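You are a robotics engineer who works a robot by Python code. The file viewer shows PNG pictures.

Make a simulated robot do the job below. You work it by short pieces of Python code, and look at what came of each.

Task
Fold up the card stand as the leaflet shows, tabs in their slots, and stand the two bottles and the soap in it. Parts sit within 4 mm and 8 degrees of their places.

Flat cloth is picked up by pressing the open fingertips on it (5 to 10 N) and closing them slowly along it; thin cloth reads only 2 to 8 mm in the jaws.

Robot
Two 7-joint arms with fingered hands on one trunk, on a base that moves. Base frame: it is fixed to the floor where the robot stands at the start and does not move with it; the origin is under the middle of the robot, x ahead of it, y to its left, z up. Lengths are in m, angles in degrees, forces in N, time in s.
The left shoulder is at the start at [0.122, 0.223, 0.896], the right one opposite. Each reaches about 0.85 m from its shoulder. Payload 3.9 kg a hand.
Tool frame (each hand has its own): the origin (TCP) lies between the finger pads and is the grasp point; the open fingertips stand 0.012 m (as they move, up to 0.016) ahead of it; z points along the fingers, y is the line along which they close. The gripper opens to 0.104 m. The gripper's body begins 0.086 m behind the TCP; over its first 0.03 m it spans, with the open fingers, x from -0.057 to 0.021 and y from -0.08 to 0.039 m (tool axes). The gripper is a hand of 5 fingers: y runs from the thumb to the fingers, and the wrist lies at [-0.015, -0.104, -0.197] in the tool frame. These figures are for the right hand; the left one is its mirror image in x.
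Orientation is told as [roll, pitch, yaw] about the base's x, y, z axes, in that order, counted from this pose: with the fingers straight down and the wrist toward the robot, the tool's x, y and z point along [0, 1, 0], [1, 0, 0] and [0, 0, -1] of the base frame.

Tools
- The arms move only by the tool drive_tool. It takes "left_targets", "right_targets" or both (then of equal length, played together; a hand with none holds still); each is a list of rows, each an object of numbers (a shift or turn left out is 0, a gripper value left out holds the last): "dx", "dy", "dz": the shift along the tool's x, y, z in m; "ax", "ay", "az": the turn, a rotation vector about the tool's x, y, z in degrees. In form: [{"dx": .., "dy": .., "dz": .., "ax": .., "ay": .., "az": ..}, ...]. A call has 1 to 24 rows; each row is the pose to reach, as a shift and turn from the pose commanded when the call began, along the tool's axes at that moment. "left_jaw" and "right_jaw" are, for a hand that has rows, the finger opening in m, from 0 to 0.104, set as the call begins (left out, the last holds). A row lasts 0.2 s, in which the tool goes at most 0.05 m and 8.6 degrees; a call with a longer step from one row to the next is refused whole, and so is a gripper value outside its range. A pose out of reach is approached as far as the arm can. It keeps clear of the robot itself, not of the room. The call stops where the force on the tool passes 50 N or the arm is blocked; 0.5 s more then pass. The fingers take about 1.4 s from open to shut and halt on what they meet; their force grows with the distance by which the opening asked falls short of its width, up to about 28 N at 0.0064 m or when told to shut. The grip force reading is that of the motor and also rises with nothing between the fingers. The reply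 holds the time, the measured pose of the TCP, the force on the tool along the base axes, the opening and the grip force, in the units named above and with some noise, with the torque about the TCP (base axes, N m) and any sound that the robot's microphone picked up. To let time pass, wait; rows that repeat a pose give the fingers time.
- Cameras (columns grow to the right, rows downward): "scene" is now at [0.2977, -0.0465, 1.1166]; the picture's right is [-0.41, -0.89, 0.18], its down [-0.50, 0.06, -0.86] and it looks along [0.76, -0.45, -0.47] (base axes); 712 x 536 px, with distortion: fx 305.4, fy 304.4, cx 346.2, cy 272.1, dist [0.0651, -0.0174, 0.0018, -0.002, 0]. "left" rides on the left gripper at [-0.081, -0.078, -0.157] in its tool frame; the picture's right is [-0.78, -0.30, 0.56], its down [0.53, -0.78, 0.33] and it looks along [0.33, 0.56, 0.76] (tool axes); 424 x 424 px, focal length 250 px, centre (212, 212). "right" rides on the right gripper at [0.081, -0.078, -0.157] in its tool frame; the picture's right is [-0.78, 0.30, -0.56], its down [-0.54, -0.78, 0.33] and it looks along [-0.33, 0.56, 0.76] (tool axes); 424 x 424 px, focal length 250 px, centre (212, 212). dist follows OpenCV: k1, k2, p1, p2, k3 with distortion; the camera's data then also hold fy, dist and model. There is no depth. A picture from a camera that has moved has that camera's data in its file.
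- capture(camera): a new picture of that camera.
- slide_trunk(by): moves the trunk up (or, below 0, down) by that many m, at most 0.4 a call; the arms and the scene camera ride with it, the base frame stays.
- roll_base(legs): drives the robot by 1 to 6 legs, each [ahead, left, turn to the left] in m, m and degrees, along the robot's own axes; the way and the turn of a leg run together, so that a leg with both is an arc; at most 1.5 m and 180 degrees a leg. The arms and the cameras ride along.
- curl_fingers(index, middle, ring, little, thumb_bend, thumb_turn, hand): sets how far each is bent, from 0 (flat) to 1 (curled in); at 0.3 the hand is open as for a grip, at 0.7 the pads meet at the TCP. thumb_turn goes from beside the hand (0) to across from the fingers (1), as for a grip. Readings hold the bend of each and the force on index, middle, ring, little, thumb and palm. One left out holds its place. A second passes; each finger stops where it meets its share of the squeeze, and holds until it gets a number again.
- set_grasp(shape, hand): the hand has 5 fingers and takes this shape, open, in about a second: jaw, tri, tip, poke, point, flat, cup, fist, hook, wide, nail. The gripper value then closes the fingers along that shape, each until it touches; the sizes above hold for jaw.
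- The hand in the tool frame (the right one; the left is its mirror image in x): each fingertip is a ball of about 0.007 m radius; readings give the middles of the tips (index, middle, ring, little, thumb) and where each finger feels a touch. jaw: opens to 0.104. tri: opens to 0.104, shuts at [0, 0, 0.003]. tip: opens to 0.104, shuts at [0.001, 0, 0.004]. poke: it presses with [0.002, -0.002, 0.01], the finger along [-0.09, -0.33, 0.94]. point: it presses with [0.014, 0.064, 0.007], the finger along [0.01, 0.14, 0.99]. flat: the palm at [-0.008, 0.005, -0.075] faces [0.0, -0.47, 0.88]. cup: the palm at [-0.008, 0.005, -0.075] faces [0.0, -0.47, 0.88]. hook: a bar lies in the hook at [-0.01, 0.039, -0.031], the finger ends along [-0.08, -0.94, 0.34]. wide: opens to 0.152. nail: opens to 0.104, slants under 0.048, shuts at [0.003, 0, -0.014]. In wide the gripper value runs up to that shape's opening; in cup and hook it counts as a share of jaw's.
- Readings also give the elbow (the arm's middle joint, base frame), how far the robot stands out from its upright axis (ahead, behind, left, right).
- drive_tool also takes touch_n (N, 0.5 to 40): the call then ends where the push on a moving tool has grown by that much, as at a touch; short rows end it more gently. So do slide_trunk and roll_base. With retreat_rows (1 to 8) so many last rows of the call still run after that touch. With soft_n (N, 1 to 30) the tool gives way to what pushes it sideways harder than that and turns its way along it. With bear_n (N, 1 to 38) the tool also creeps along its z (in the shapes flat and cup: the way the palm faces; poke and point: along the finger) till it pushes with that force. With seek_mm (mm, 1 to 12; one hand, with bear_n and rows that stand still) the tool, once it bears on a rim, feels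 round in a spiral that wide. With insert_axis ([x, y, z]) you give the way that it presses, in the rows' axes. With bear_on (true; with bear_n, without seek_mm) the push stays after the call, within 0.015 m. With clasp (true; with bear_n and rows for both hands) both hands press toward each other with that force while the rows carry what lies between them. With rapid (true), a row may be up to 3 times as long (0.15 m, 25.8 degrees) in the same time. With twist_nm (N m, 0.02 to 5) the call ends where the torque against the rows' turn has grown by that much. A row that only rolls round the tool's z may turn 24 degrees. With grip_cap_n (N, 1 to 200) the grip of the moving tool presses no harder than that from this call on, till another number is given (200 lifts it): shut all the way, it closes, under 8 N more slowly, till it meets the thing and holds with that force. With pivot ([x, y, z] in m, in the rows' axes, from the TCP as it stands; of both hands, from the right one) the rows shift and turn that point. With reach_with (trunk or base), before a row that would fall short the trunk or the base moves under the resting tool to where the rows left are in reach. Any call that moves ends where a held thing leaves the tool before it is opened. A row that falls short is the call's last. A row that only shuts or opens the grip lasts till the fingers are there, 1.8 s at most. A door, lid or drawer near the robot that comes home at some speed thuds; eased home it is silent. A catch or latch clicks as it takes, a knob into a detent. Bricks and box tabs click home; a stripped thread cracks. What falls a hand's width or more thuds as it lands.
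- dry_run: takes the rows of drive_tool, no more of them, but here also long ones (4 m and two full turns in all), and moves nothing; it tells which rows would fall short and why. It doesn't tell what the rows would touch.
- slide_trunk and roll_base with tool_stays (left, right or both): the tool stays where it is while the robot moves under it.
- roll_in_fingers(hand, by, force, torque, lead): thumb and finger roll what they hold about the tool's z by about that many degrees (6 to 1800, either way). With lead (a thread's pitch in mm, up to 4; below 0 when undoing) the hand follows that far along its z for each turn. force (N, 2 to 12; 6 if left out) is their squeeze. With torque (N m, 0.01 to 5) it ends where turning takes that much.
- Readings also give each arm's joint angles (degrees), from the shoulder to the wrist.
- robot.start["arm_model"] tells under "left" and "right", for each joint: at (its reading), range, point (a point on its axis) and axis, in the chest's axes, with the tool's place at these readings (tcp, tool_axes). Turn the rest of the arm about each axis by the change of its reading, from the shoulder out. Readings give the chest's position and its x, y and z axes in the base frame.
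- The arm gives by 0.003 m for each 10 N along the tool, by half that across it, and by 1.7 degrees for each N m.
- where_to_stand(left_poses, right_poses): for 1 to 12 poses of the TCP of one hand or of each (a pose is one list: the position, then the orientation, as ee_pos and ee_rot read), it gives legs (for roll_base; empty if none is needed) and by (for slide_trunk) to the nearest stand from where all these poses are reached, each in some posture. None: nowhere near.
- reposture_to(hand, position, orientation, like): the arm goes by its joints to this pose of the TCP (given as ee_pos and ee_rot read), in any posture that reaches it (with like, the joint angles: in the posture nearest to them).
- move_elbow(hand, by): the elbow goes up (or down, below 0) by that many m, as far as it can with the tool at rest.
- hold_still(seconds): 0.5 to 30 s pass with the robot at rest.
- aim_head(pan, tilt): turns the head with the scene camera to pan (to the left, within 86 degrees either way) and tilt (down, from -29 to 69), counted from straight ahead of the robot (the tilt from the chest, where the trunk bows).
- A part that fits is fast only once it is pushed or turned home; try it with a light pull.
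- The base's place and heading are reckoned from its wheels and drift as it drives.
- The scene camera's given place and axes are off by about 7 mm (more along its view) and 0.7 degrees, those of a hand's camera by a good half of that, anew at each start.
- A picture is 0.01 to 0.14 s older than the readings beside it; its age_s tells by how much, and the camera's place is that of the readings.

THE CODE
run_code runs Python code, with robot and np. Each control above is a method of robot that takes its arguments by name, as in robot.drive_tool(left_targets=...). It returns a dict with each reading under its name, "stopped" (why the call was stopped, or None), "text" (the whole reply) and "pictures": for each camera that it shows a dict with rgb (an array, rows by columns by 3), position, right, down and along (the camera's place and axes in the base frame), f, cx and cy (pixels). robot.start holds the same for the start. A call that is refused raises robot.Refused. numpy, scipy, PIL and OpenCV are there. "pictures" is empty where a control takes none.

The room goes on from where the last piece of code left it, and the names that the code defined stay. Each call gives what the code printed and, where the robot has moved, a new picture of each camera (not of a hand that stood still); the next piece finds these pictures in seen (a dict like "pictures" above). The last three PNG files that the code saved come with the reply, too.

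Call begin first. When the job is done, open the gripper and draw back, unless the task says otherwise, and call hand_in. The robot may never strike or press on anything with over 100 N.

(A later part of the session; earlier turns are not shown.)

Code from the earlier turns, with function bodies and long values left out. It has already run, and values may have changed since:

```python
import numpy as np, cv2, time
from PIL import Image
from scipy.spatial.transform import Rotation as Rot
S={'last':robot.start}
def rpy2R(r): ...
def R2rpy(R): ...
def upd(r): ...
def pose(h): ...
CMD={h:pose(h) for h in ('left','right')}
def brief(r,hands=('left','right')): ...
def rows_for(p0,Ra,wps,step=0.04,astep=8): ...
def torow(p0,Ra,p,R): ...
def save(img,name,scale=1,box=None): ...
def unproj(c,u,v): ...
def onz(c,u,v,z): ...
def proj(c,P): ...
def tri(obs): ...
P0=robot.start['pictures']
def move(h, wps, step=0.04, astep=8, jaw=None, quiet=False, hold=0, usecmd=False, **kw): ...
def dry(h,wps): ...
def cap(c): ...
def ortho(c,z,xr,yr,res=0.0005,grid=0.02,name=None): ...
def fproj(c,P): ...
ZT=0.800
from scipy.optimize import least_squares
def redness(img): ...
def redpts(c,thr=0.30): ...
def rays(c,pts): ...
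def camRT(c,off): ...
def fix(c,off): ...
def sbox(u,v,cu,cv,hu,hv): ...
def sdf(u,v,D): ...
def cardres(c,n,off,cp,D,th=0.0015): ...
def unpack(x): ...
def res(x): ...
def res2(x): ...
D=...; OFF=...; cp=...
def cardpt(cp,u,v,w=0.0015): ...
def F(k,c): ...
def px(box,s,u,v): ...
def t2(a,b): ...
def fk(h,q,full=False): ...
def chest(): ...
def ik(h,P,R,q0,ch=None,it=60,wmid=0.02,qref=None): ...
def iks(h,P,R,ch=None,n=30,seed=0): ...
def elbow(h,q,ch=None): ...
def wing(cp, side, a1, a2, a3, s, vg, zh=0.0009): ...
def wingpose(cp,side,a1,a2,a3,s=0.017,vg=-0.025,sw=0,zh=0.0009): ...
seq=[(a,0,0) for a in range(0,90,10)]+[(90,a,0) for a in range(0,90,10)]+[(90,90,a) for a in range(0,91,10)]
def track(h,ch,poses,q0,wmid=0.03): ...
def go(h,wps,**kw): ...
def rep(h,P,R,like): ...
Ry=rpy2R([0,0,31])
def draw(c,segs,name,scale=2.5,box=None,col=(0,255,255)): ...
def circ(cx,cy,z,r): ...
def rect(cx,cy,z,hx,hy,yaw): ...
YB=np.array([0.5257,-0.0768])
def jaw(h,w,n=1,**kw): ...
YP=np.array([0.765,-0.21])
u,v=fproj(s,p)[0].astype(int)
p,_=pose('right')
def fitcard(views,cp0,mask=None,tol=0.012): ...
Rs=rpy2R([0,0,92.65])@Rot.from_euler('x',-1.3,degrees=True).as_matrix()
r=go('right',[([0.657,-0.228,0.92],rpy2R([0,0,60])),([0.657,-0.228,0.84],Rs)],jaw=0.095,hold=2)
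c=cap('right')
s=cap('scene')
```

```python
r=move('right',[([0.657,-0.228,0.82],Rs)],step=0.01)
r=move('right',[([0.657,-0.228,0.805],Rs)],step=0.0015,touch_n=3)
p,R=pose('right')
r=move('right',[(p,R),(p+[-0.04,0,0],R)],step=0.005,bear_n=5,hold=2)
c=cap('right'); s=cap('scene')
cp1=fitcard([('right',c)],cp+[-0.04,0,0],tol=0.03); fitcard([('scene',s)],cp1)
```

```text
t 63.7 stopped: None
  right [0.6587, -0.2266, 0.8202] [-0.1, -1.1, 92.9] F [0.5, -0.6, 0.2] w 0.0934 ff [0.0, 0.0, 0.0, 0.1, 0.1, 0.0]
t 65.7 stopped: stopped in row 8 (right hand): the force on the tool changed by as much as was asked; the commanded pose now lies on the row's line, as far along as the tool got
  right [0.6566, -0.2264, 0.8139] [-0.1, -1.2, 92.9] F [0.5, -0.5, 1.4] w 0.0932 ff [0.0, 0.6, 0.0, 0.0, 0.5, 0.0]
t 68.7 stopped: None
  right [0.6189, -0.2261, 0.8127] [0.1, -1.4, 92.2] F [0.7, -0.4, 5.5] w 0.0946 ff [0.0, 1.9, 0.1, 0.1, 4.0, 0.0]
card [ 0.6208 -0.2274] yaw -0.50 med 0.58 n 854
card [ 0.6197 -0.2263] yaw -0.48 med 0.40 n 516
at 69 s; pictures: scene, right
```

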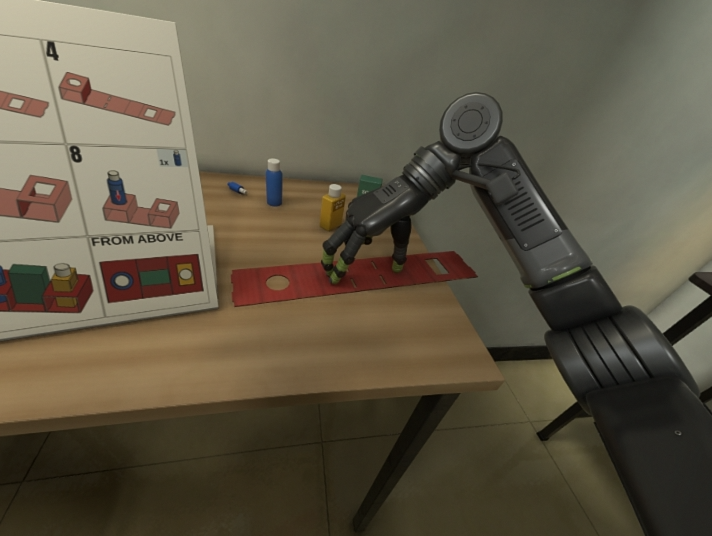

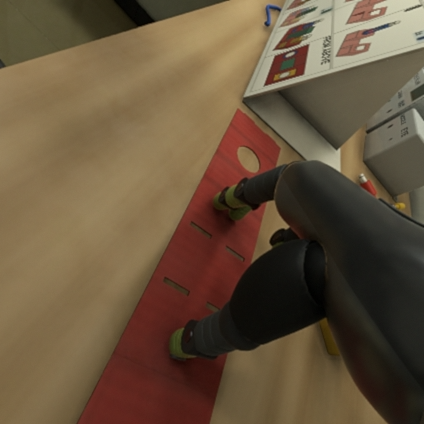

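```python
p,R=pose('right')
Rs2=rpy2R([0,0,92.3])@Rot.from_euler('x',-0.5,degrees=True).as_matrix()
r=move('right',[(np.array([0.52,-0.224,p[2]]),Rs2)],step=0.006,bear_n=4,hold=2)
c=cap('right'); s=cap('scene')
cp1=fitcard([('scene',s)],np.array([0.52,-0.224,0]),tol=0.03); fitcard([('right',c)],cp1)
s=F('scene',s)
_=ortho(s,ZT,(0.38,0.65),(-0.44,0.12),0.0005,0.02,'a.png')
```

```text
t 72.6 stopped: None
  right [0.5182, -0.2257, 0.8142] [-0.6, -0.7, 92.4] F [1.8, -0.2, 4.6] w 0.0915 ff [0.0, 3.9, 0.0, 0.0, 0.5, 0.1]
card [ 0.5308 -0.2247] yaw -7.71 med 0.52 n 746
card [ 0.532  -0.2252] yaw -7.84 med 0.19 n 610
at 73 s; pictures: scene, right, a.png
```

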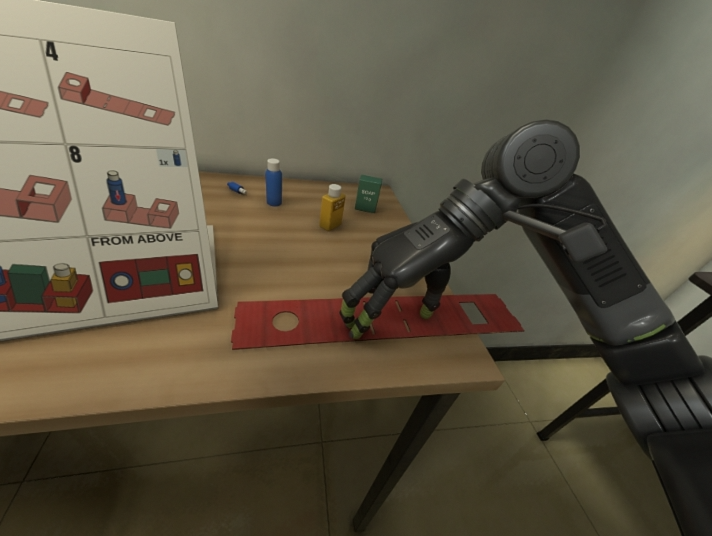

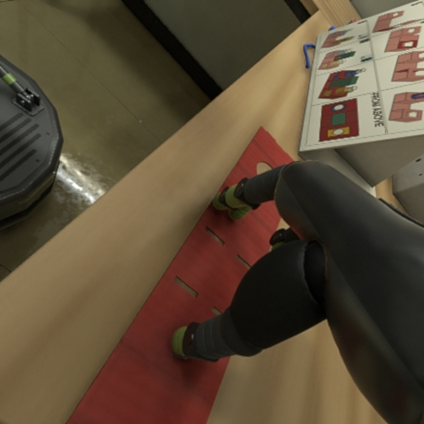

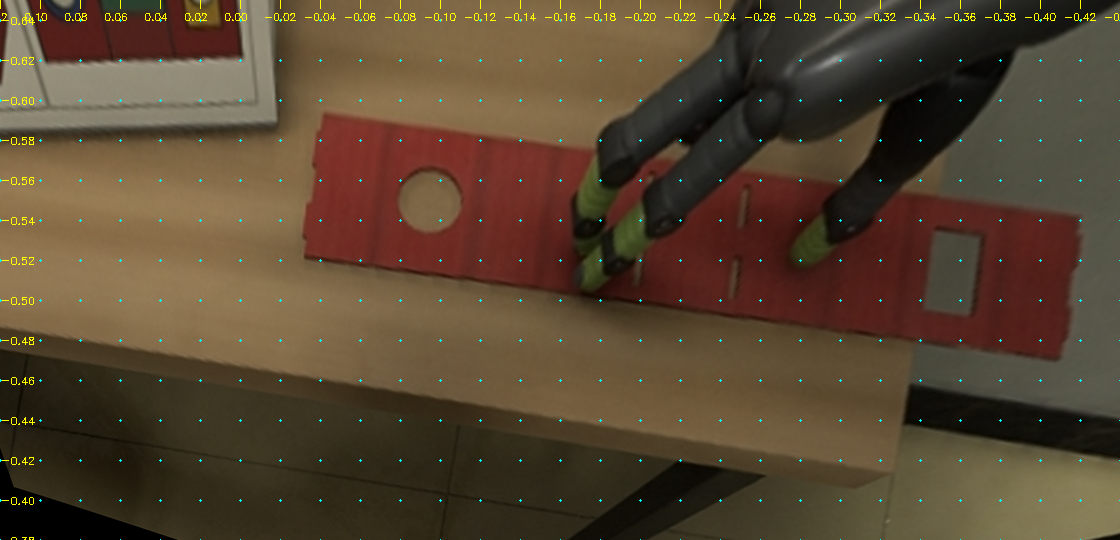

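```python
def slide_pose(cp,tilt=-0.9,z=0.814,du=0.0,dv=0.0):
    R=rpy2R([0,0,90+np.degrees(cp[2])])@Rot.from_euler('x',tilt,degrees=True).as_matrix()
    P=cardpt(cp,du,dv); P[2]=z; return P,R
def slide_card(cp0,cp1,N=6,dv=-0.002,step=0.006):
    p,R=pose('right')
    if p[2]<0.825: move('right',[(p+[0,0,0.012],R)],quiet=True)
    move('right',[slide_pose(cp0,z=0.826,dv=dv),slide_pose(cp0,z=0.819,dv=dv)],step=0.01,quiet=True,hold=1)
    move('right',[slide_pose(cp0,z=0.806,dv=dv)],step=0.0015,touch_n=3,quiet=True)
    p,R=pose('right')
    r=upd(robot.drive_tool(right_targets=[{}]*3,bear_n=N)); brief(r,('right',))
    p,R=pose('right')
    return move('right',[slide_pose(cp1,z=p[2],dv=dv)],step=step,astep=1,bear_n=N,hold=2)
tgt=np.array([0.485,-0.195,np.radians(0)])
r=slide_card(cp1,tgt)
c=cap('right'); s=cap('scene')
cp2=fitcard([('scene',s)],tgt,tol=0.03); fitcard([('right',c)],cp2)
_=ortho(F('scene',s),ZT,(0.38,0.65),(-0.44,0.12),0.0005,0.02,'a.png')
```

```text
t 77.2 stopped: stopped in row 3 (right hand): the held thing left the tool; the commanded pose is now the measured one
  right [0.5306, -0.2249, 0.8133] [-0.1, -0.6, 82.5] F [-0.1, -0.4, -0.6] w 0.0964 ff [0.0, 0.0, 0.1, 0.1, 0.0, 0.1]
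t 79.7 stopped: None
  right [0.481, -0.1939, 0.8131] [-0.2, -1.3, 89.8] F [1.5, -1.6, 7.4] w 0.0956 ff [0.0, 5.0, 0.0, 0.1, 1.8, 0.0]
card [ 0.4884 -0.1905] yaw -1.90 med 0.61 n 874
card [ 0.4888 -0.1913] yaw -2.02 med 0.16 n 679
at 80 s; pictures: scene, right, a.png
```

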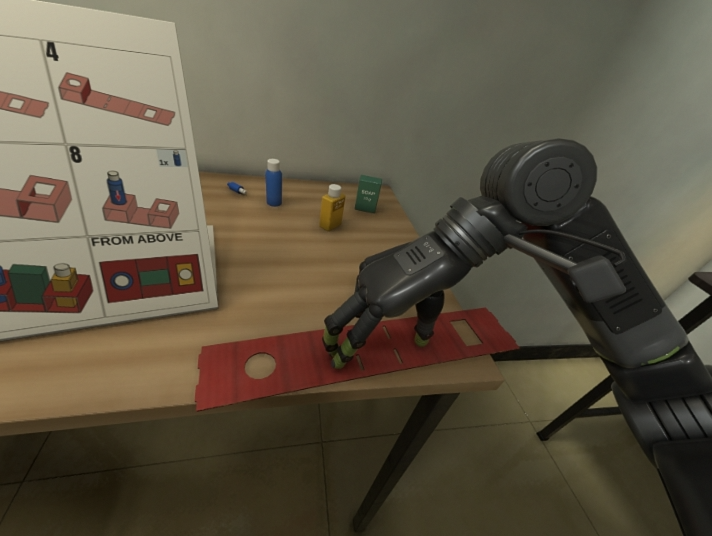

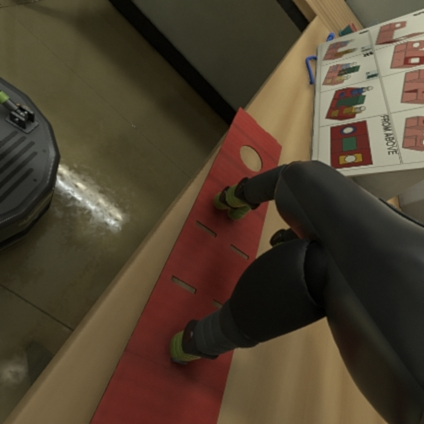

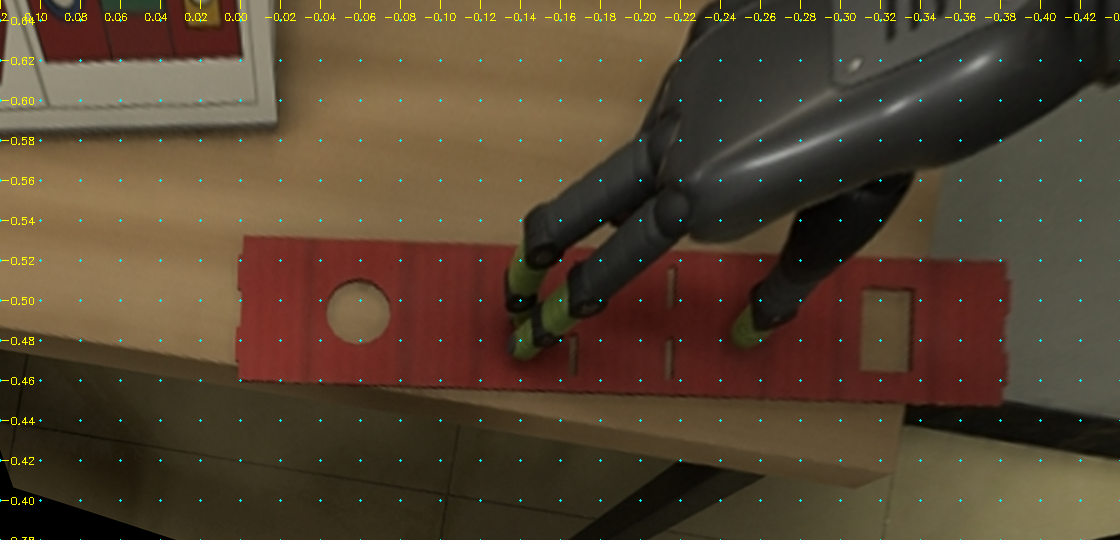

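```python
tgt=np.array([0.461,-0.195,np.radians(0.5)])
r=slide_card(cp2,tgt,dv=0.004,step=0.004)
p,R=pose('right')
c=cap('right'); s=cap('scene')
cp3=fitcard([('scene',s)],tgt,tol=0.02); fitcard([('right',c)],cp3)
_=ortho(F('scene',s),ZT,(0.38,0.65),(-0.44,0.12),0.0005,0.02,'a.png')
```

```text
t 85.0 stopped: None
  right [0.4913, -0.1899, 0.8114] [-0.5, -1.2, 88.1] F [0.1, -1.0, 6.7] w 0.096 ff [0.0, 3.5, 0.0, 0.1, 2.3, 0.0]
t 87.0 stopped: None
  right [0.4652, -0.195, 0.8128] [0.0, -1.1, 90.3] F [1.3, 0.7, 5.4] w 0.0952 ff [0.0, 4.2, 0.1, 0.1, 1.7, 0.1]
card [ 0.463  -0.1945] yaw -0.61 med 0.68 n 885
card [ 0.4634 -0.1941] yaw -0.59 med 0.30 n 707
at 87 s; pictures: scene, right, a.png
```

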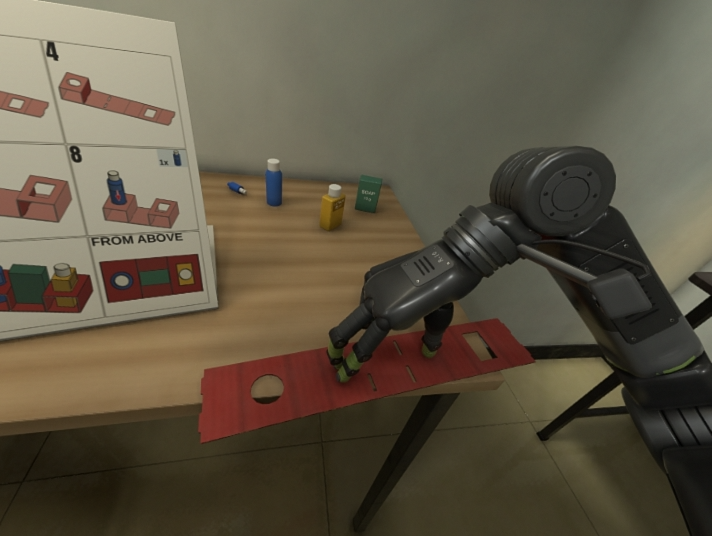

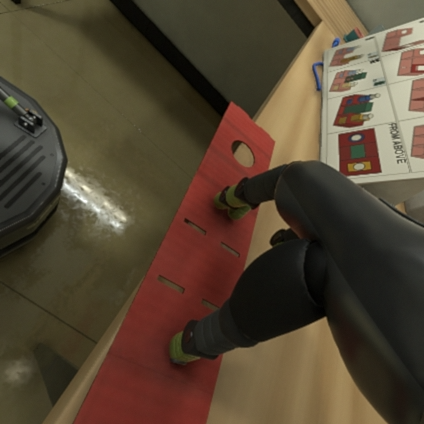

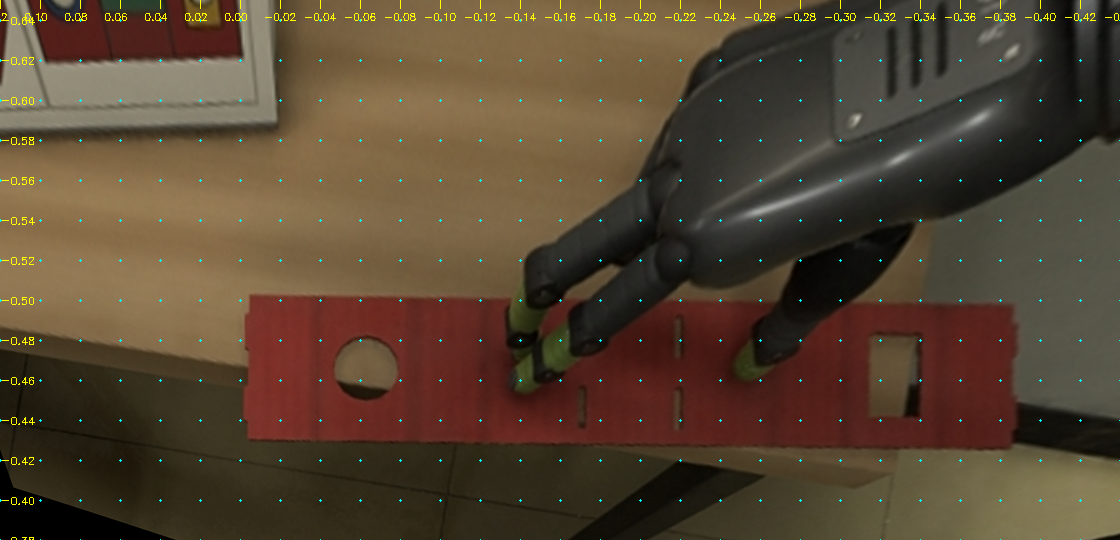

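```python
p,R=pose('right')
r=move('right',[(p+[0,0,0.015],R)],step=0.004)
r=move('right',[(p+[0,-0.03,0.10],R)])
s=cap('scene'); cp3=fitcard([('scene',s)],cp3); G1=s
for o in ([30,0,150],[40,0,130],[50,20,120]):
    print(o,dry('right',[([0.35,-0.42,0.98],rpy2R([0,0,90])),([0.25,-0.48,0.98],rpy2R([0,-o[0],o[2]]))]))
```

```text
t 89.1 stopped: None
  right [0.4654, -0.1938, 0.8252] [0.3, -0.6, 90.3] F [0.1, -0.2, -0.7] w 0.097 ff [0.0, 0.0, 0.0, 0.0, 0.0, 0.0]
t 90.2 stopped: None
  right [0.4658, -0.2255, 0.9128] [0.1, -1.3, 90.2] F [-0.8, 0.2, -0.2] w 0.097 ff [0.0, 0.0, 0.0, 0.1, 0.0, 0.0]
card [ 0.4631 -0.1944] yaw -0.82 med 0.55 n 861
[30, 0, 150] right hand would fall short: row 1, 2 (row 1: joint 1, 6 at its end (1 is at the shoulder); short by 0.028 m and 0.0 degrees; the last pose is in reach with the trunk moved by 0.15 m; with reach_with the robot looks for a place from which the rows are in reach)
right fingertips at the last pose, as now bent (base frame): [[0.204, -0.463, 1.004], [0.212, -0.449, 1.004], [0.292, -0.476, 1.025], [0.301, -0.468, 1.03], [0.292, -0.504, 0.95]]
[40, 0, 130] right hand would fall short: row 1, 2 (row 1: joint 1, 6 at its end (1 is at the shoulder); short by 0.028 m and 0.0 degrees; no clear posture reaches the last pose from here; it does with the base 0.1 m ahead and 0.0 to the left; it does with the tool turned by [-15.0, 18.0, 19.0] degrees about the base axes; with reach_with the robot looks for a place from which the rows are in reach)
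right fingertips at the last pose, as now bent (base frame): [[0.216, -0.452, 1.012], [0.229, -0.441, 1.012], [0.296, -0.496, 1.018], [0.308, -0.493, 1.022], [0.277, -0.512, 0.942]]
[50, 20, 120] right hand would fall short: row 1, 2 (row 1: joint 1, 6 at its end (1 is at the shoulder); short by 0.028 m and 0.0 degrees; no clear posture reaches the last pose from here; it does with the base 0.0 m ahead and -0.1 to the left; it does with the tool turned by [11.0, 23.0, 16.0] degrees about the base axes; with reach_with the robot looks for a place from which the rows are in reach)
right fingertips at the last pose, as now bent (base frame): [[0.224, -0.452, 1.019], [0.239, -0.443, 1.019], [0.296, -0.509, 1.011], [0.308, -0.508, 1.014], [0.268, -0.51, 0.935]]
at 90 s; pictures: scene, right
```

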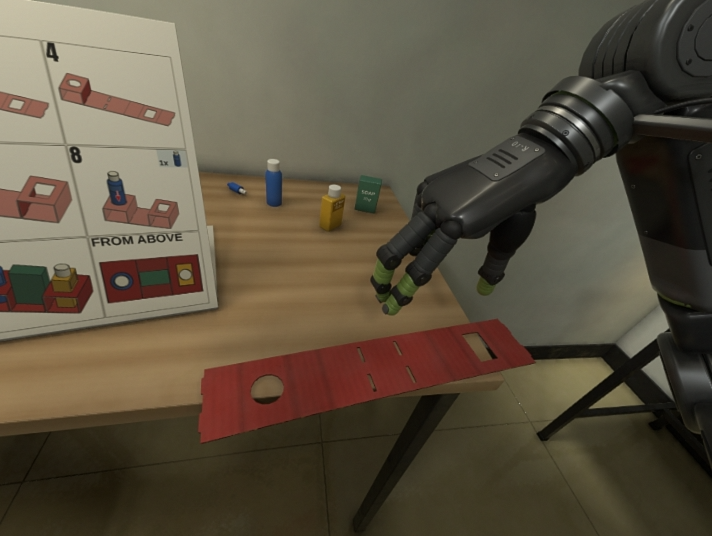

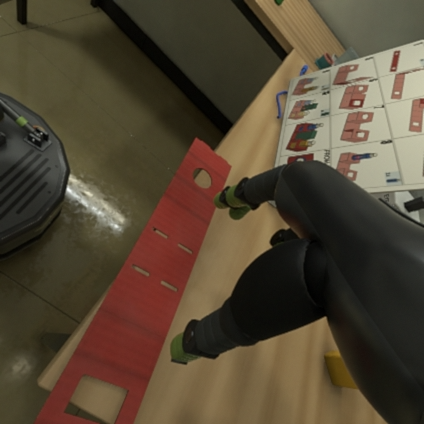

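```python
done=False
for P,o in (([0.45,-0.36,0.93],[0,-25,150]),([0.42,-0.36,0.92],[-20,-15,140]),([0.42,-0.33,0.91],[-25,-10,130]),([0.42,-0.30,0.91],[-20,0,125])):
    t=dry('right',[(P,rpy2R(o))]); print(o,t[:150])
    if 'every row' in t and not done:
        r=move('right',[(P,rpy2R(o))],hold=2); done=True
c=F('right',cap('right')); save(c['rgb'],'a.png',2)
_=ortho(c,0,(-1.5,0.6),(-1.2,0.8),0.003,0.2,'b.png')
```

```text
[0, -25, 150] right hand would fall short: row 1 (row 1: joint 5, 6 at its end (1 is at the shoulder); short by 0.051 m and 24.0 degrees; no clear posture reaches t
[-20, -15, 140] every row is in reach
right fingertips at the last pose, as now bent (base frame): [[0.374, -0.33, 0.928], [0.385, -0.319, 0.933], [0.44, -0.371, 0.97
t 93.0 stopped: None
  right [0.42, -0.3594, 0.9191] [-19.9, -14.6, 140.3] F [-0.2, -1.0, -0.1] w 0.097 ff [0.0, 0.1, 0.0, 0.0, 0.0, 0.1]
[-25, -10, 130] every row is in reach
right fingertips at the last pose, as now bent (base frame): [[0.38, -0.292, 0.914], [0.393, -0.283, 0.921], [0.431, -0.345, 0.9
[-20, 0, 125] every row is in reach
right fingertips at the last pose, as now bent (base frame): [[0.384, -0.259, 0.905], [0.397, -0.25, 0.911], [0.428, -0.304, 0.9
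at 93 s; pictures: scene, right, a.png, b.png
```

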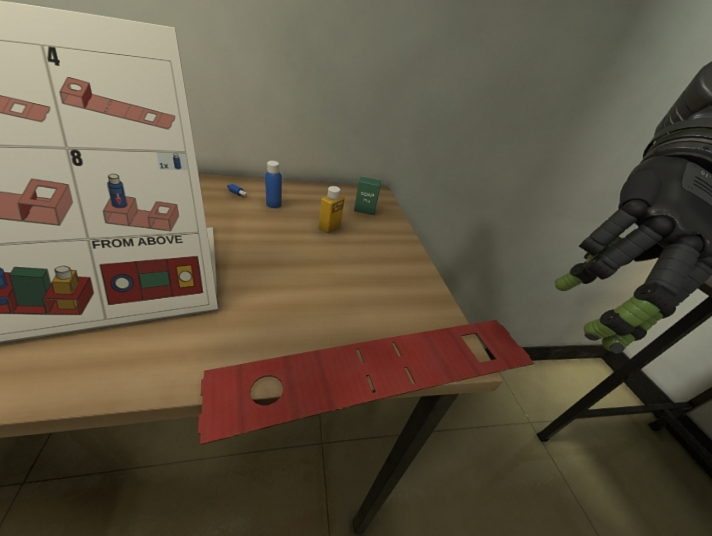

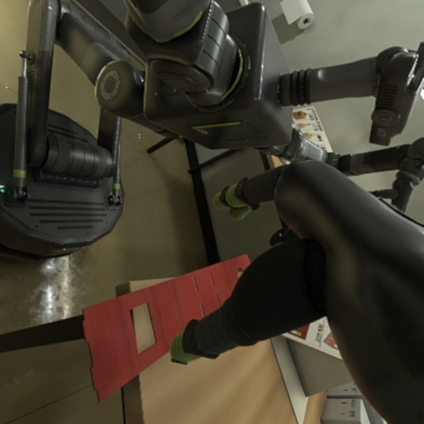

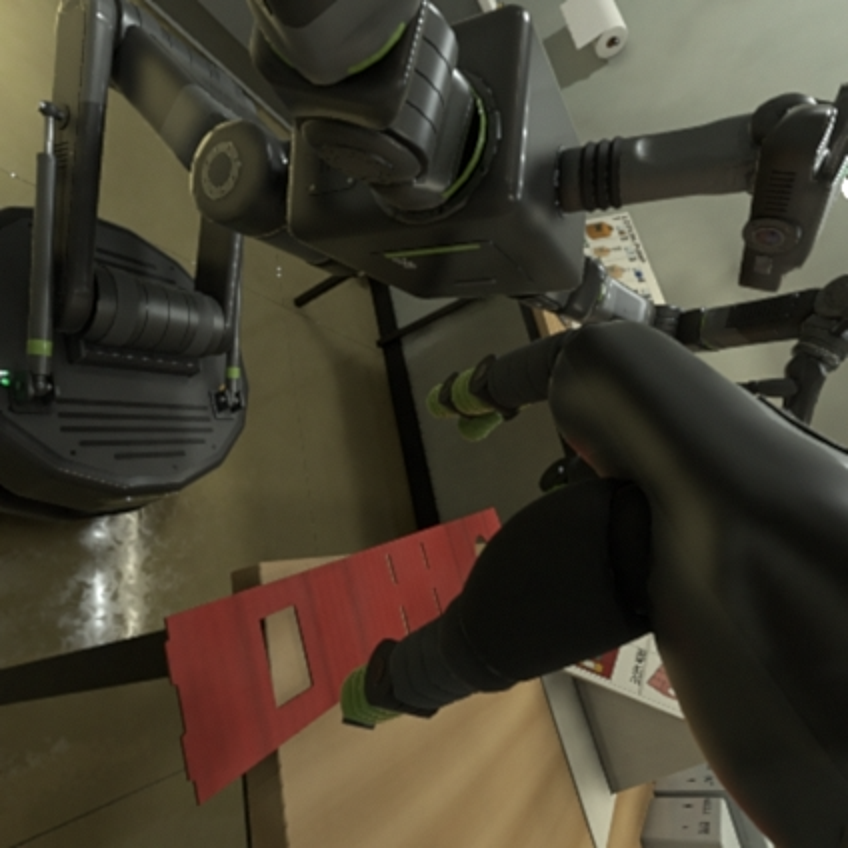

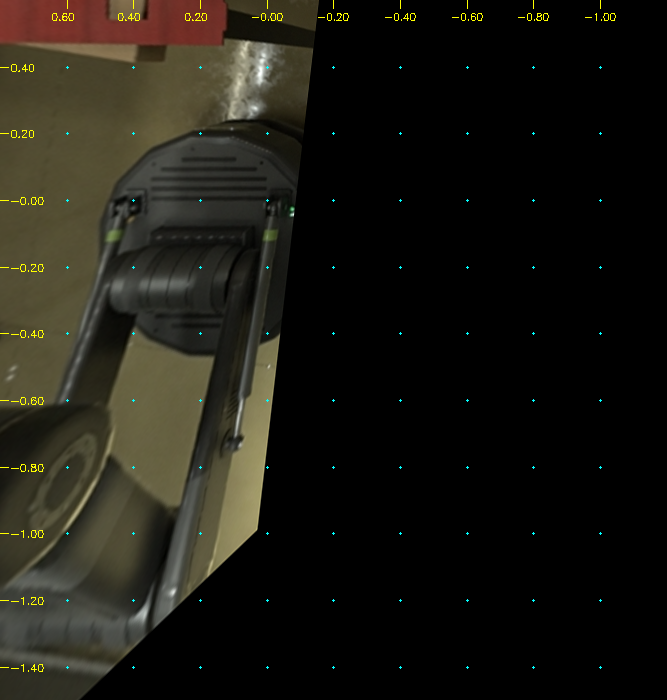

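```python
r=go('right',[([0.50,-0.28,0.95],rpy2R([0,-15,70]))])
def roll(legs,**kw):
    r=upd(robot.roll_base(legs=legs,**kw)); brief(r,()); print(r['robot x, y, heading'],r['stands out'])
    for h in CMD: CMD[h]=pose(h)
    return r
r=roll([[-0.31,0,0]])
r=upd(robot.aim_head(pan=-80,tilt=30)); c=F('scene',cap('scene'))
_=ortho(c,0.77,(-1.0,0.7),(-1.5,-0.2),0.002,0.1,'a.png')
```

```text
t 95.4 stopped: None
  right [0.501, -0.28, 0.9508] [0.2, -15.3, 69.8] F [-0.7, 0.5, -0.6] w 0.097 ff [0.0, 0.0, 0.1, 0.1, 0.1, 0.1]
t 97.8 stopped: None
[-0.3107, 0.0006, -0.2] [0.558, 0.457, 0.587, 0.595]
at 100 s; pictures: scene, right, left, a.png
```

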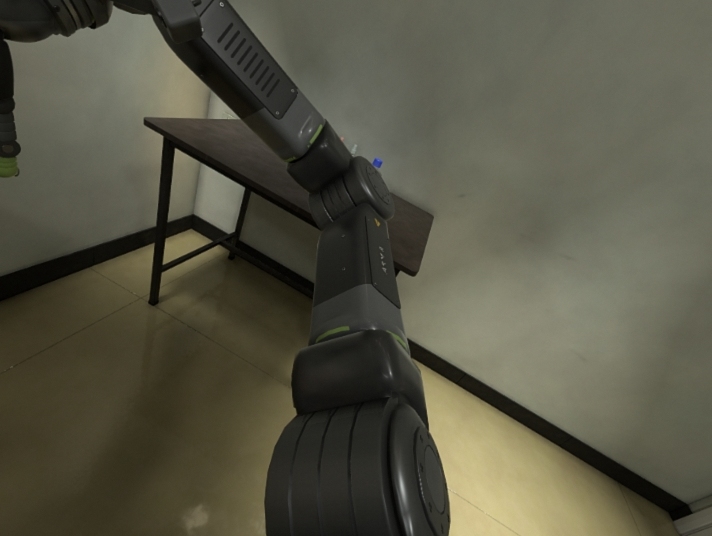

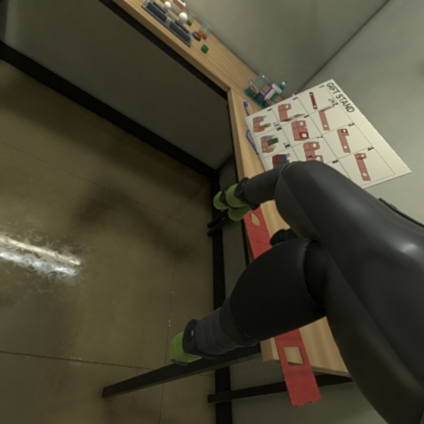

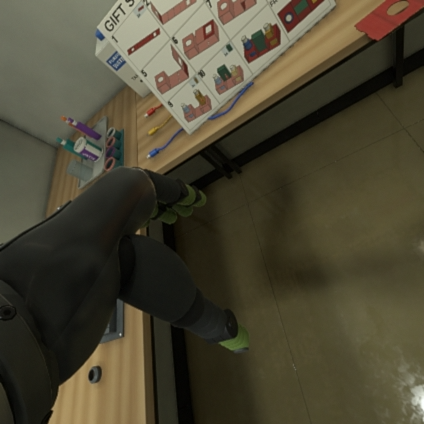

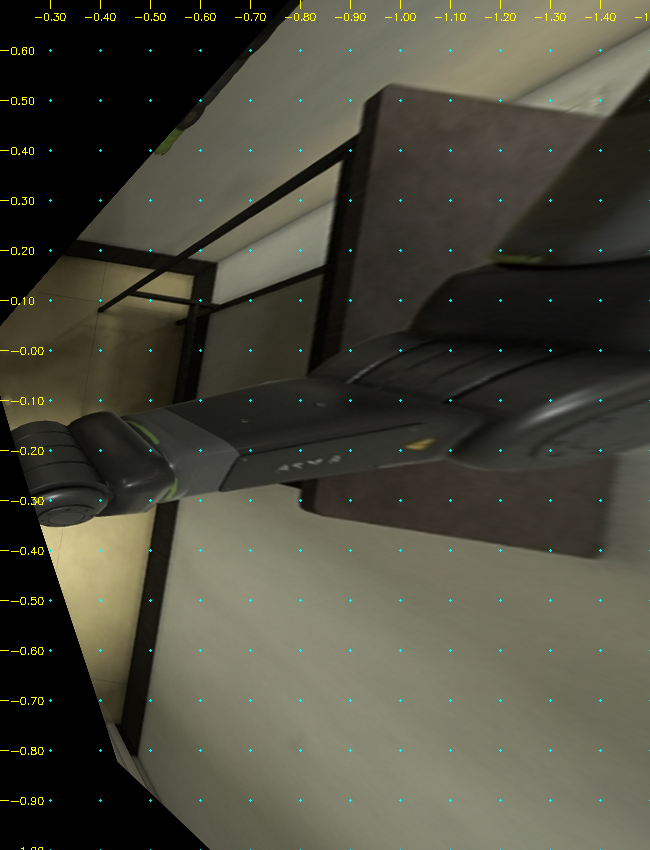

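```python
r=upd(robot.aim_head(pan=15,tilt=12))
r=roll([[0,-0.35,0]])
s=cap('scene'); cpA=fitcard([('scene',s)],cp3,tol=0.03)
cP,cR=chest(); print(cP)
for sw in (-10,0,10):
    poses=[wingpose(cpA,1,*a,sw=sw) for a in seq]
    for q0 in iks('left',*poses[0],n=14):
        qs,ok=track('left',None,poses,q0)
        if ok:
            print(sw); 
            for i in range(0,len(qs),3): print('  ',seq[i],np.round(qs[i]),np.round(elbow('left',qs[i]),2))
```

```text
t 104.3 stopped: None
[-0.3094, -0.3521, -0.2] [0.559, 0.457, 0.586, 0.595]
card [ 0.4605 -0.197 ] yaw -0.63 med 0.63 n 455
[-0.2274 -0.3535  0.9154]
-10
   (0, 0, 0) [ 79. -13.  40.  96.  -6. -95. 134.] [ 0.08 -0.19  0.73]
   (30, 0, 0) [ 76. -11.  21.  99. -20. -91. 127.] [ 0.08 -0.19  0.72]
   (60, 0, 0) [ 73.  -8.   3. 100. -33. -86. 120.] [ 0.07 -0.17  0.71]
   (90, 0, 0) [ 69.  -4. -14.  98. -48. -79. 115.] [ 0.06 -0.16  0.69]
   (90, 30, 0) [ 65.   3. -26.  96. -60. -70. 109.] [ 0.04 -0.12  0.67]
   (90, 60, 0) [ 62.  12. -36.  94. -72. -60. 105.] [ 0.02 -0.08  0.66]
   (90, 90, 0) [ 62.  23. -45.  91. -83. -51. 102.] [ 0.01 -0.02  0.67]
   (90, 90, 30) [ 66.  35. -53.  92. -89. -40.  93.] [0.01 0.04 0.71]
   (90, 90, 60) [ 74.  45. -60.  94. -92. -26.  83.] [0.   0.09 0.75]
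   (90, 90, 90) [ 80.  51. -62.  97. -86.  -5.  60.] [-0.    0.11  0.79]
0
   (0, 0, 0) [ 78. -19.  38.  98. -16. -88. 141.] [ 0.07 -0.22  0.73]
   (30, 0, 0) [ 73. -15.  20. 101. -28. -83. 135.] [ 0.06 -0.21  0.71]
   (60, 0, 0) [ 68.  -9.   1. 101. -40. -77. 130.] [ 0.05 -0.18  0.69]
   (90, 0, 0) [ 65.  -3. -14.  99. -54. -69. 126.] [ 0.04 -0.15  0.67]
   (90, 30, 0) [ 61.   5. -25.  96. -65. -60. 121.] [ 0.02 -0.11  0.65]
   (90, 60, 0) [ 60.  15. -34.  94. -76. -51. 117.] [ 0.01 -0.05  0.65]
   (90, 90, 0) [ 61.  28. -43.  92. -86. -43. 113.] [0.   0.01 0.68]
   (90, 90, 30) [ 67.  39. -52.  94. -89. -31. 103.] [0.   0.07 0.72]
   (90, 90, 60) [ 74.  48. -57.  96. -88. -14.  87.] [-0.    0.1   0.76]
   (90, 90, 90) [103.  55. -88.  99. -48.  -8.  41.] [0.01 0.13 0.86]
10
   (0, 0, 0) [ 76. -21.  33.  99. 156.  83. -28.] [ 0.06 -0.24  0.73]
   (30, 0, 0) [ 70. -14.  13. 100. 145.  77. -31.] [ 0.05 -0.21  0.7 ]
   (60, 0, 0) [ 65.  -7.  -4.  99. 133.  71. -35.] [ 0.04 -0.17  0.67]
   (90, 0, 0) [ 62.  -0. -17.  97. 120.  63. -39.] [ 0.03 -0.14  0.66]
   (90, 30, 0) [ 59.   8. -25.  94. 107.  52. -44.] [ 0.01 -0.09  0.65]
   (90, 60, 0) [ 57.  17. -30.  93.  93.  40. -47.] [-0.   -0.05  0.65]
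   (90, 90, 0) [ 57.  26. -33.  91.  78.  28. -48.] [-0.01  0.01  0.66]
   (90, 90, 30) [ 61.  36. -36.  94.  64.  12. -49.] [-0.01  0.05  0.7 ]
   (90, 90, 60) [ 75.  48. -51.  96.  52.   0. -46.] [-0.    0.1   0.77]
   (90, 90, 90) [102.  55. -81.  98.  55. -10. -54.] [0.01 0.13 0.87]
10
   (0, 0, 0) [ 77. -22.  35.  99. -25. -82. 151.] [ 0.07 -0.24  0.73]
   (30, 0, 0) [ 70. -17.  17. 100. -37. -75. 146.] [ 0.05 -0.22  0.7 ]
   (60, 0, 0) [ 65. -11.  -0.  99. -49. -68. 142.] [ 0.04 -0.19  0.67]
   (90, 0, 0) [ 61.  -3. -14.  97. -62. -61. 139.] [ 0.03 -0.15  0.66]
   (90, 30, 0) [ 59.   7. -24.  95. -73. -52. 136.] [ 0.01 -0.1   0.65]
   (90, 60, 0) [ 59.  20. -34.  93. -84. -44. 133.] [ 0.   -0.03  0.66]
   (90, 90, 0) [ 64.  34. -47.  92. -91. -38. 130.] [0.   0.04 0.7 ]
   (90, 90, 30) [ 73.  45. -58.  94. -93. -26. 120.] [0.   0.09 0.75]
   (90, 90, 60) [ 82.  51. -63.  96. -89.  -7. 100.] [0.   0.11 0.8 ]
   (90, 90, 90) [ 124.   53. -111.   98.  -39.   -7.   51.] [0.02 0.12 0.93]
at 104 s; pictures: scene, right, left
```

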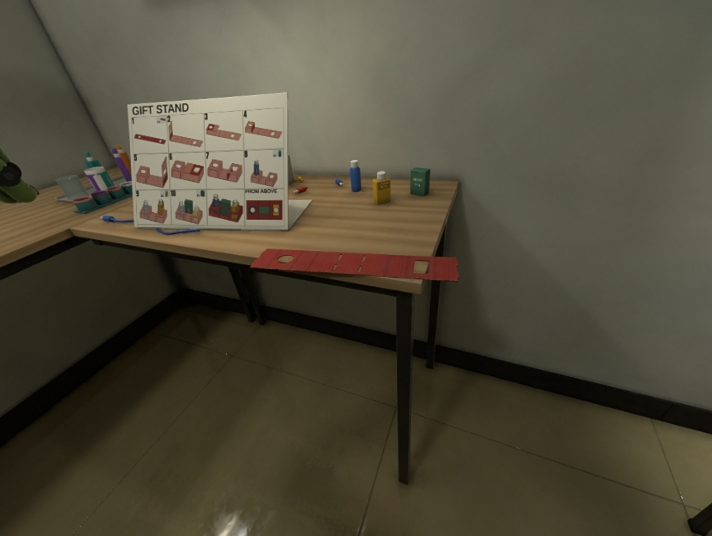

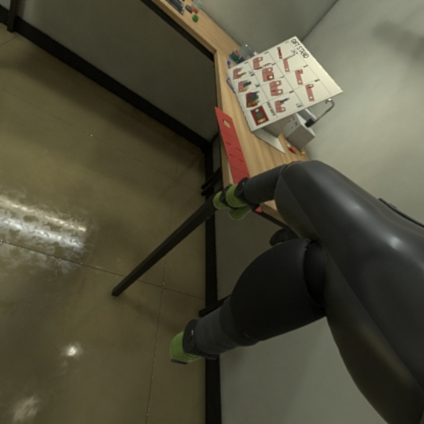

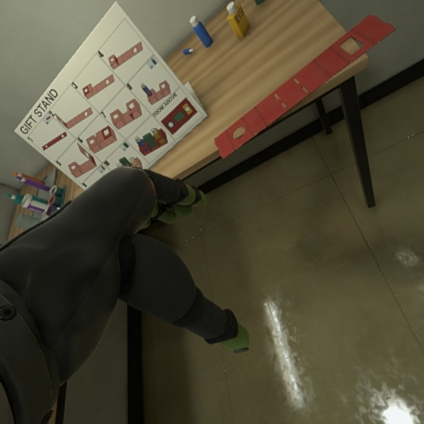

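```python
def spheres(h,P,R,q=None,ch=None):
    m=1 if h=='right' else -1
    L=[((0,0,0),0.014),((0,0.012,-0.02),0.02),((-0.005,0.02,-0.045),0.026),((0,-0.028,-0.03),0.016),((0,-0.04,-0.06),0.02),((-0.018,0.0,-0.075),0.042),((-0.018,-0.025,-0.105),0.045),((-0.015,-0.055,-0.135),0.038),
       ((-0.015,-0.075,-0.16),0.04),((0.086,-0.086,-0.168),0.036),((0.04,-0.088,-0.172),0.015),((-0.015,-0.104,-0.197),0.06)]
    out=[(P+R@(np.array(c)*[m,1,1]),r_) for c,r_ in L]
    if q is not None:
        cP,cR=ch if ch else chest(); pts=cP+fk(h,q,True)[2]@cR.T
        for t in np.linspace(0,1,6): out.append((pts[3]+(pts[5]-pts[3])*t,0.055))
    return np.array([o[0] for o in out]),np.array([o[1] for o in out])
def clear(A,B):
    d=np.linalg.norm(A[0][:,None]-B[0][None],axis=2)-A[1][:,None]-B[1][None]
    i=np.unravel_index(d.argmin(),d.shape); return d.min(),i
for dx in (0,0.07):
    ch=(cP+[dx,0,0],cR)
    poses=[wingpose(cpA,1,*a) for a in seq]
    q0,_=ik('left',*poses[0],[78,-19,38,98,-16,-88,141],ch)
    qs,ok=track('left',ch,poses,q0); print('dx',dx,ok,np.round(qs[0]),np.round(qs[-1]))
    LS=[spheres('left',*p,q,ch) for p,q in zip(poses,qs)]
    Ph=cardpt(cpA,-0.05,0.003); Ph[2]=0.812
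    for yaw in (30,50,70,90):
        for pit in (0,-20,-35):
            for rl in (0,20):
                R=rpy2R([rl,pit,yaw]); q,e=ik('right',Ph,R,[110,40,-55,70,90,-85,-20],ch,it=40)
                if e>0.002: continue
                B=spheres('right',Ph,R,q,ch); ds=[clear(A,B) for A in LS]; i=int(np.argmin([d[0] for d in ds]))
                print((rl,pit,yaw),np.round(q),'clr %.3f'%ds[i][0],seq[i],[int(a) for a in ds[i][1]],'cam',np.round(B[0][9]-Ph,2))
```

```text
dx 0 True [ 78. -19.  38.  98. -16. -88. 141.] [103.  55. -88.  99. -48.  -8.  41.]
(0, -20, 30) [107.   0. -65.  57.  48. -55.  26.] clr -0.035 (90, 20, 0) [9, 9] cam [-0.16  0.01  0.13]
(20, -20, 30) [104.   2. -56.  50.  70. -49.  11.] clr 0.002 (90, 30, 0) [9, 9] cam [-0.14 -0.05  0.15]
(0, -35, 30) [ 98.   6. -62.  71.  29. -45.  37.] clr -0.047 (90, 0, 0) [11, 9] cam [-0.19 -0.01  0.09]
(20, -35, 30) [ 96.   8. -56.  63.  62. -34.  14.] clr -0.025 (90, 40, 0) [9, 9] cam [-0.17 -0.07  0.1 ]
(0, -20, 50) [106.  -1. -56.  45.  71. -52. -13.] clr -0.021 (90, 30, 0) [9, 9] cam [-0.15 -0.05  0.13]
(0, -35, 50) [ 97.   6. -55.  60.  69. -38. -10.] clr -0.031 (90, 40, 0) [9, 9] cam [-0.17 -0.07  0.09]
(20, -35, 50) [ 99.  -3. -36.  36.  92. -53. -39.] clr 0.034 (90, 40, 0) [9, 9] cam [-0.13 -0.12  0.1 ]
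(0, -35, 70) [102.  -5. -35.  31.  92. -57. -59.] clr 0.031 (90, 90, 0) [0, 1] cam [-0.14 -0.13  0.09]
dx 0.07 True [ 71. -19.  35. 115. -12. -99. 140.] [ 97.  64. -83. 115. -26. -14.  16.]
(0, 0, 30) [115.  -3. -69.  54.  63. -75.  26.] clr 0.007 (90, 0, 0) [9, 9] cam [-0.12  0.03  0.17]
(20, 0, 30) [110.   1. -61.  53.  75. -69.  24.] clr 0.037 (90, 90, 0) [0, 1] cam [-0.09 -0.02  0.19]
(0, -20, 30) [105.   8. -68.  79.  43. -64.  40.] clr -0.035 (90, 20, 0) [9, 9] cam [-0.16  0.01  0.13]
(20, -20, 30) [100.  11. -61.  76.  61. -52.  32.] clr 0.002 (90, 30, 0) [9, 9] cam [-0.14 -0.05  0.15]
(0, -35, 30) [ 95.  11. -63.  90.  22. -56.  47.] clr -0.047 (90, 0, 0) [11, 9] cam [-0.19 -0.01  0.09]
(20, -35, 30) [ 91.  15. -58.  85.  46. -40.  35.] clr -0.025 (90, 40, 0) [9, 9] cam [-0.17 -0.07  0.1 ]
(0, 0, 50) [114.  -4. -64.  48.  73. -73.  -2.] clr 0.007 (90, 10, 0) [9, 9] cam [-0.12 -0.01  0.17]
(20, 0, 50) [113.  -8. -52.  28.  84. -76. -12.] clr 0.032 (90, 90, 0) [0, 1] cam [-0.07 -0.05  0.19]
(0, -20, 50) [103.   9. -62.  73.  64. -55.   8.] clr -0.021 (90, 30, 0) [9, 9] cam [-0.15 -0.05  0.13]
(20, -20, 50) [100.   6. -51.  59.  85. -59.  -8.] clr 0.034 (90, 90, 0) [0, 1] cam [-0.11 -0.1   0.15]
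(0, -35, 50) [ 94.  14. -59.  83.  54. -41.  12.] clr -0.031 (90, 40, 0) [9, 9] cam [-0.17 -0.07  0.09]
(20, -35, 50) [ 90.  10. -47.  68.  86. -47. -16.] clr 0.034 (90, 40, 0) [9, 9] cam [-0.13 -0.12  0.1 ]
(0, 0, 70) [115.  -9. -56.  31.  82. -77. -33.] clr 0.017 (90, 80, 0) [0, 2] cam [-0.11 -0.05  0.17]
(0, -20, 70) [102.   4. -53.  57.  85. -62. -29.] clr 0.026 (90, 90, 0) [0, 1] cam [-0.13 -0.1   0.13]
(20, -20, 70) [110.  -9. -37.  18.  93. -78. -47.] clr 0.031 (90, 90, 0) [0, 1] cam [-0.07 -0.13  0.15]
(0, -35, 70) [ 93.   8. -47.  66.  88. -51. -35.] clr 0.031 (90, 90, 0) [0, 1] cam [-0.14 -0.13  0.09]
(20, -35, 70) [ 98.  -2. -34.  36. 101. -71. -50.] clr 0.035 (90, 90, 0) [0, 1] cam [-0.08 -0.16  0.1 ]
(0, -20, 90) [111.  -9. -41.  22.  94. -80. -65.] clr 0.025 (90, 80, 0) [0, 2] cam [-0.09 -0.14  0.13]
(0, -35, 90) [101.  -4. -35.  33. 101. -75. -68.] clr 0.031 (90, 90, 0) [0, 1] cam [-0.09 -0.17  0.09]
at 104 s; pictures: none, as the robot has not moved
```

```python
r=roll([[0.05,0,0]])
VL=[cap('left')]
views=[([0.32,0.03,0.95],[0,-20,-20]),([0.42,-0.04,0.90],[0,-15,-30]),([0.42,-0.06,0.88],[-15,-10,-60]),([0.40,-0.10,0.88],[0,-35,-30]),([0.40,-0.12,0.88],[0,-5,0])]
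ims=[]
for p,o in views:
    r=go('left',[(p,rpy2R(o))],hold=4)
    if r: c=cap('left'); VL.append(c); ims.append(c['rgb'])
Image.fromarray(np.hstack(ims)).save('a.png')
```

```text
t 105.9 stopped: None
[-0.2591, -0.3534, -0.4] [0.558, 0.457, 0.587, 0.595]
t 108.4 stopped: None
  left [0.3191, 0.0319, 0.9518] [0.2, -19.9, -19.9] F [-0.1, 0.4, -1.2] w 0.1035 ff [0.1, 0.0, 0.1, 0.0, 0.0, 0.1]
t 110.8 stopped: None
  left [0.4202, -0.0421, 0.8994] [-0.2, -15.2, -30.0] F [-0.2, 0.1, 1.2] w 0.1035 ff [0.1, 0.0, 0.0, 0.0, 0.1, 0.0]
t 112.7 stopped: None
  left [0.4199, -0.06, 0.8796] [-14.9, -9.7, -59.9] F [-0.3, 0.0, 0.2] w 0.1035 ff [0.1, 0.0, 0.0, 0.0, 0.1, 0.0]
t 114.8 stopped: None
  left [0.4012, -0.0992, 0.8808] [0.0, -35.2, -30.2] F [0.3, 0.4, 0.2] w 0.1035 ff [0.0, 0.0, 0.0, 0.1, 0.1, 0.0]
t 117.0 stopped: None
  left [0.3996, -0.1204, 0.8802] [0.0, -4.8, 0.1] F [0.5, 0.2, 0.0] w 0.1035 ff [0.1, 0.0, 0.1, 0.1, 0.1, 0.1]
at 117 s; pictures: scene, right, left
```

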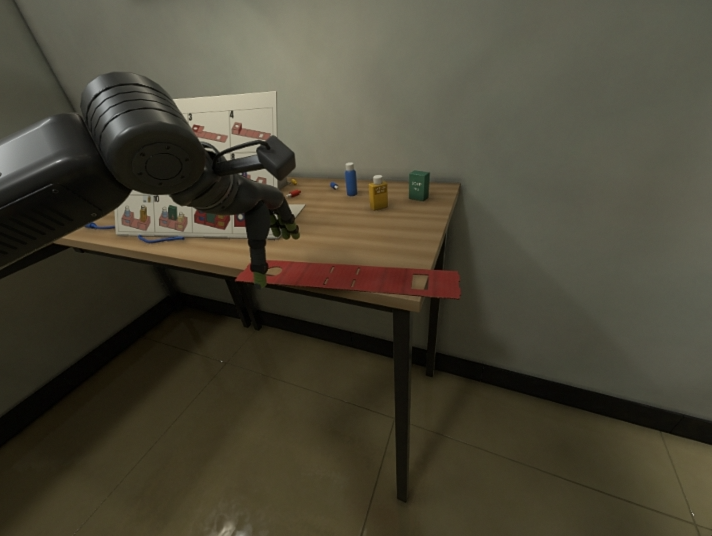

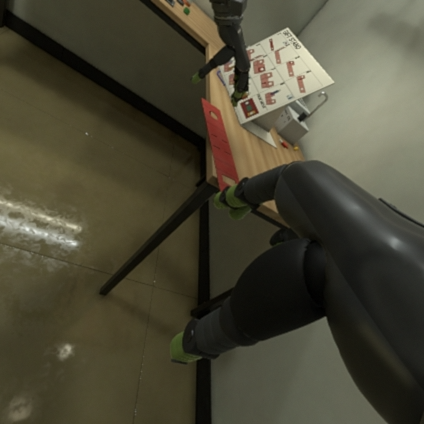

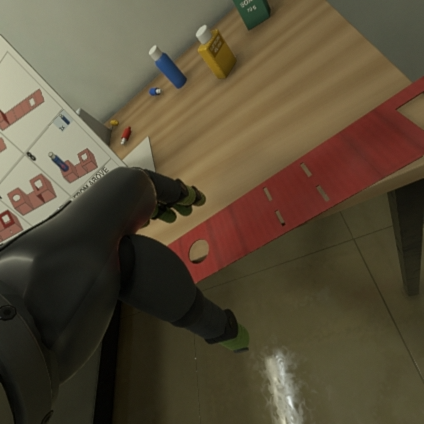

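```python
dat=[]
for c in VL:
    n=rays(c,redpts(c)); e=cardres(c,n,np.zeros(6),cpA,D); dat.append((c,n[np.abs(e)<0.015]))
n=rays(P0['left'],redpts(P0['left'])); e=cardres(P0['left'],n,OFF['left'],cp,D); d0=n[np.abs(e)<0.003]
def resL(x):
    return np.concatenate([cardres(c,n,x[3:],x[:3],D)*1000 for c,n in dat]+[cardres(P0['left'],d0,x[3:],cp,D)*1000,x[3:]/np.array([.004,.004,.008,.007,.007,.007])*0.3])
x=np.r_[cpA,np.zeros(6)]
for fs in (6,3,1,0.4): x=least_squares(resL,x,loss='cauchy',f_scale=fs,x_scale=0.001).x
print(x[:2],np.degrees(x[2]),x[3:6]*1000,np.degrees(x[6:]))
OFF['left']=x[3:].copy(); cpA=x[:3].copy()
for c in VL: fitcard([('left',c)],cpA,tol=0.004)
fitcard([('scene',seen['scene'])],cpA)
r=go('left',[([0.27,0.02,0.92],rpy2R([0,-50,0]))])
P,R=wingpose(cpA,1,0,0,0); Ppre=P+np.array([-0.16,0.02,0.04])
q,e=ik('left',Ppre,R,[75,-15,30,105,-14,-92,141]); print(Ppre,R2rpy(R),np.round(q),e,elbow('left',q))
print(S['last']['left_joint angles'],S['last']['right_ee_pos'],S['last']['right_elbow'])
```

```text
[ 0.4616 -0.1943] -0.2905592470674276 [ 4.721   1.101  -5.1013] [-0.0294  0.0292 -0.3827]
card [ 0.461  -0.1953] yaw -0.09 med 0.47 n 448
card [ 0.4625 -0.1942] yaw -0.27 med 0.53 n 457
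card [ 0.4611 -0.1938] yaw -0.16 med 0.30 n 677
card [ 0.4616 -0.194 ] yaw -0.36 med 0.30 n 559
card [ 0.462  -0.1943] yaw -0.11 med 0.38 n 604
card [ 0.4618 -0.1953] yaw -0.48 med 0.24 n 577
card [ 0.4613 -0.1971] yaw -0.69 med 0.67 n 497
t 118.9 stopped: None
  left [0.2675, 0.021, 0.92] [-0.2, -50.1, 0.2] F [0.3, -0.2, -0.6] w 0.1035 ff [0.0, 0.0, 0.0, 0.0, 0.0, 0.1]
solution.py:74: UserWarning: Gimbal lock detected. Setting third angle to zero since it is not possible to uniquely determine all angles.
[ 0.2774 -0.0027  0.8409] [-179.7094   90.        0.    ] [  92.  -22.   56.  142.  -35. -114.  104.] 0.09546786355748377 [ 0.1527 -0.2367  0.7975]
[127.0, 104.3, -84.6, 138.8, 35.6, -39.9, 62.7] [0.2381, -0.6344, 0.9504] [-0.0506, -0.8828, 0.9728]
at 119 s; pictures: scene, left
```

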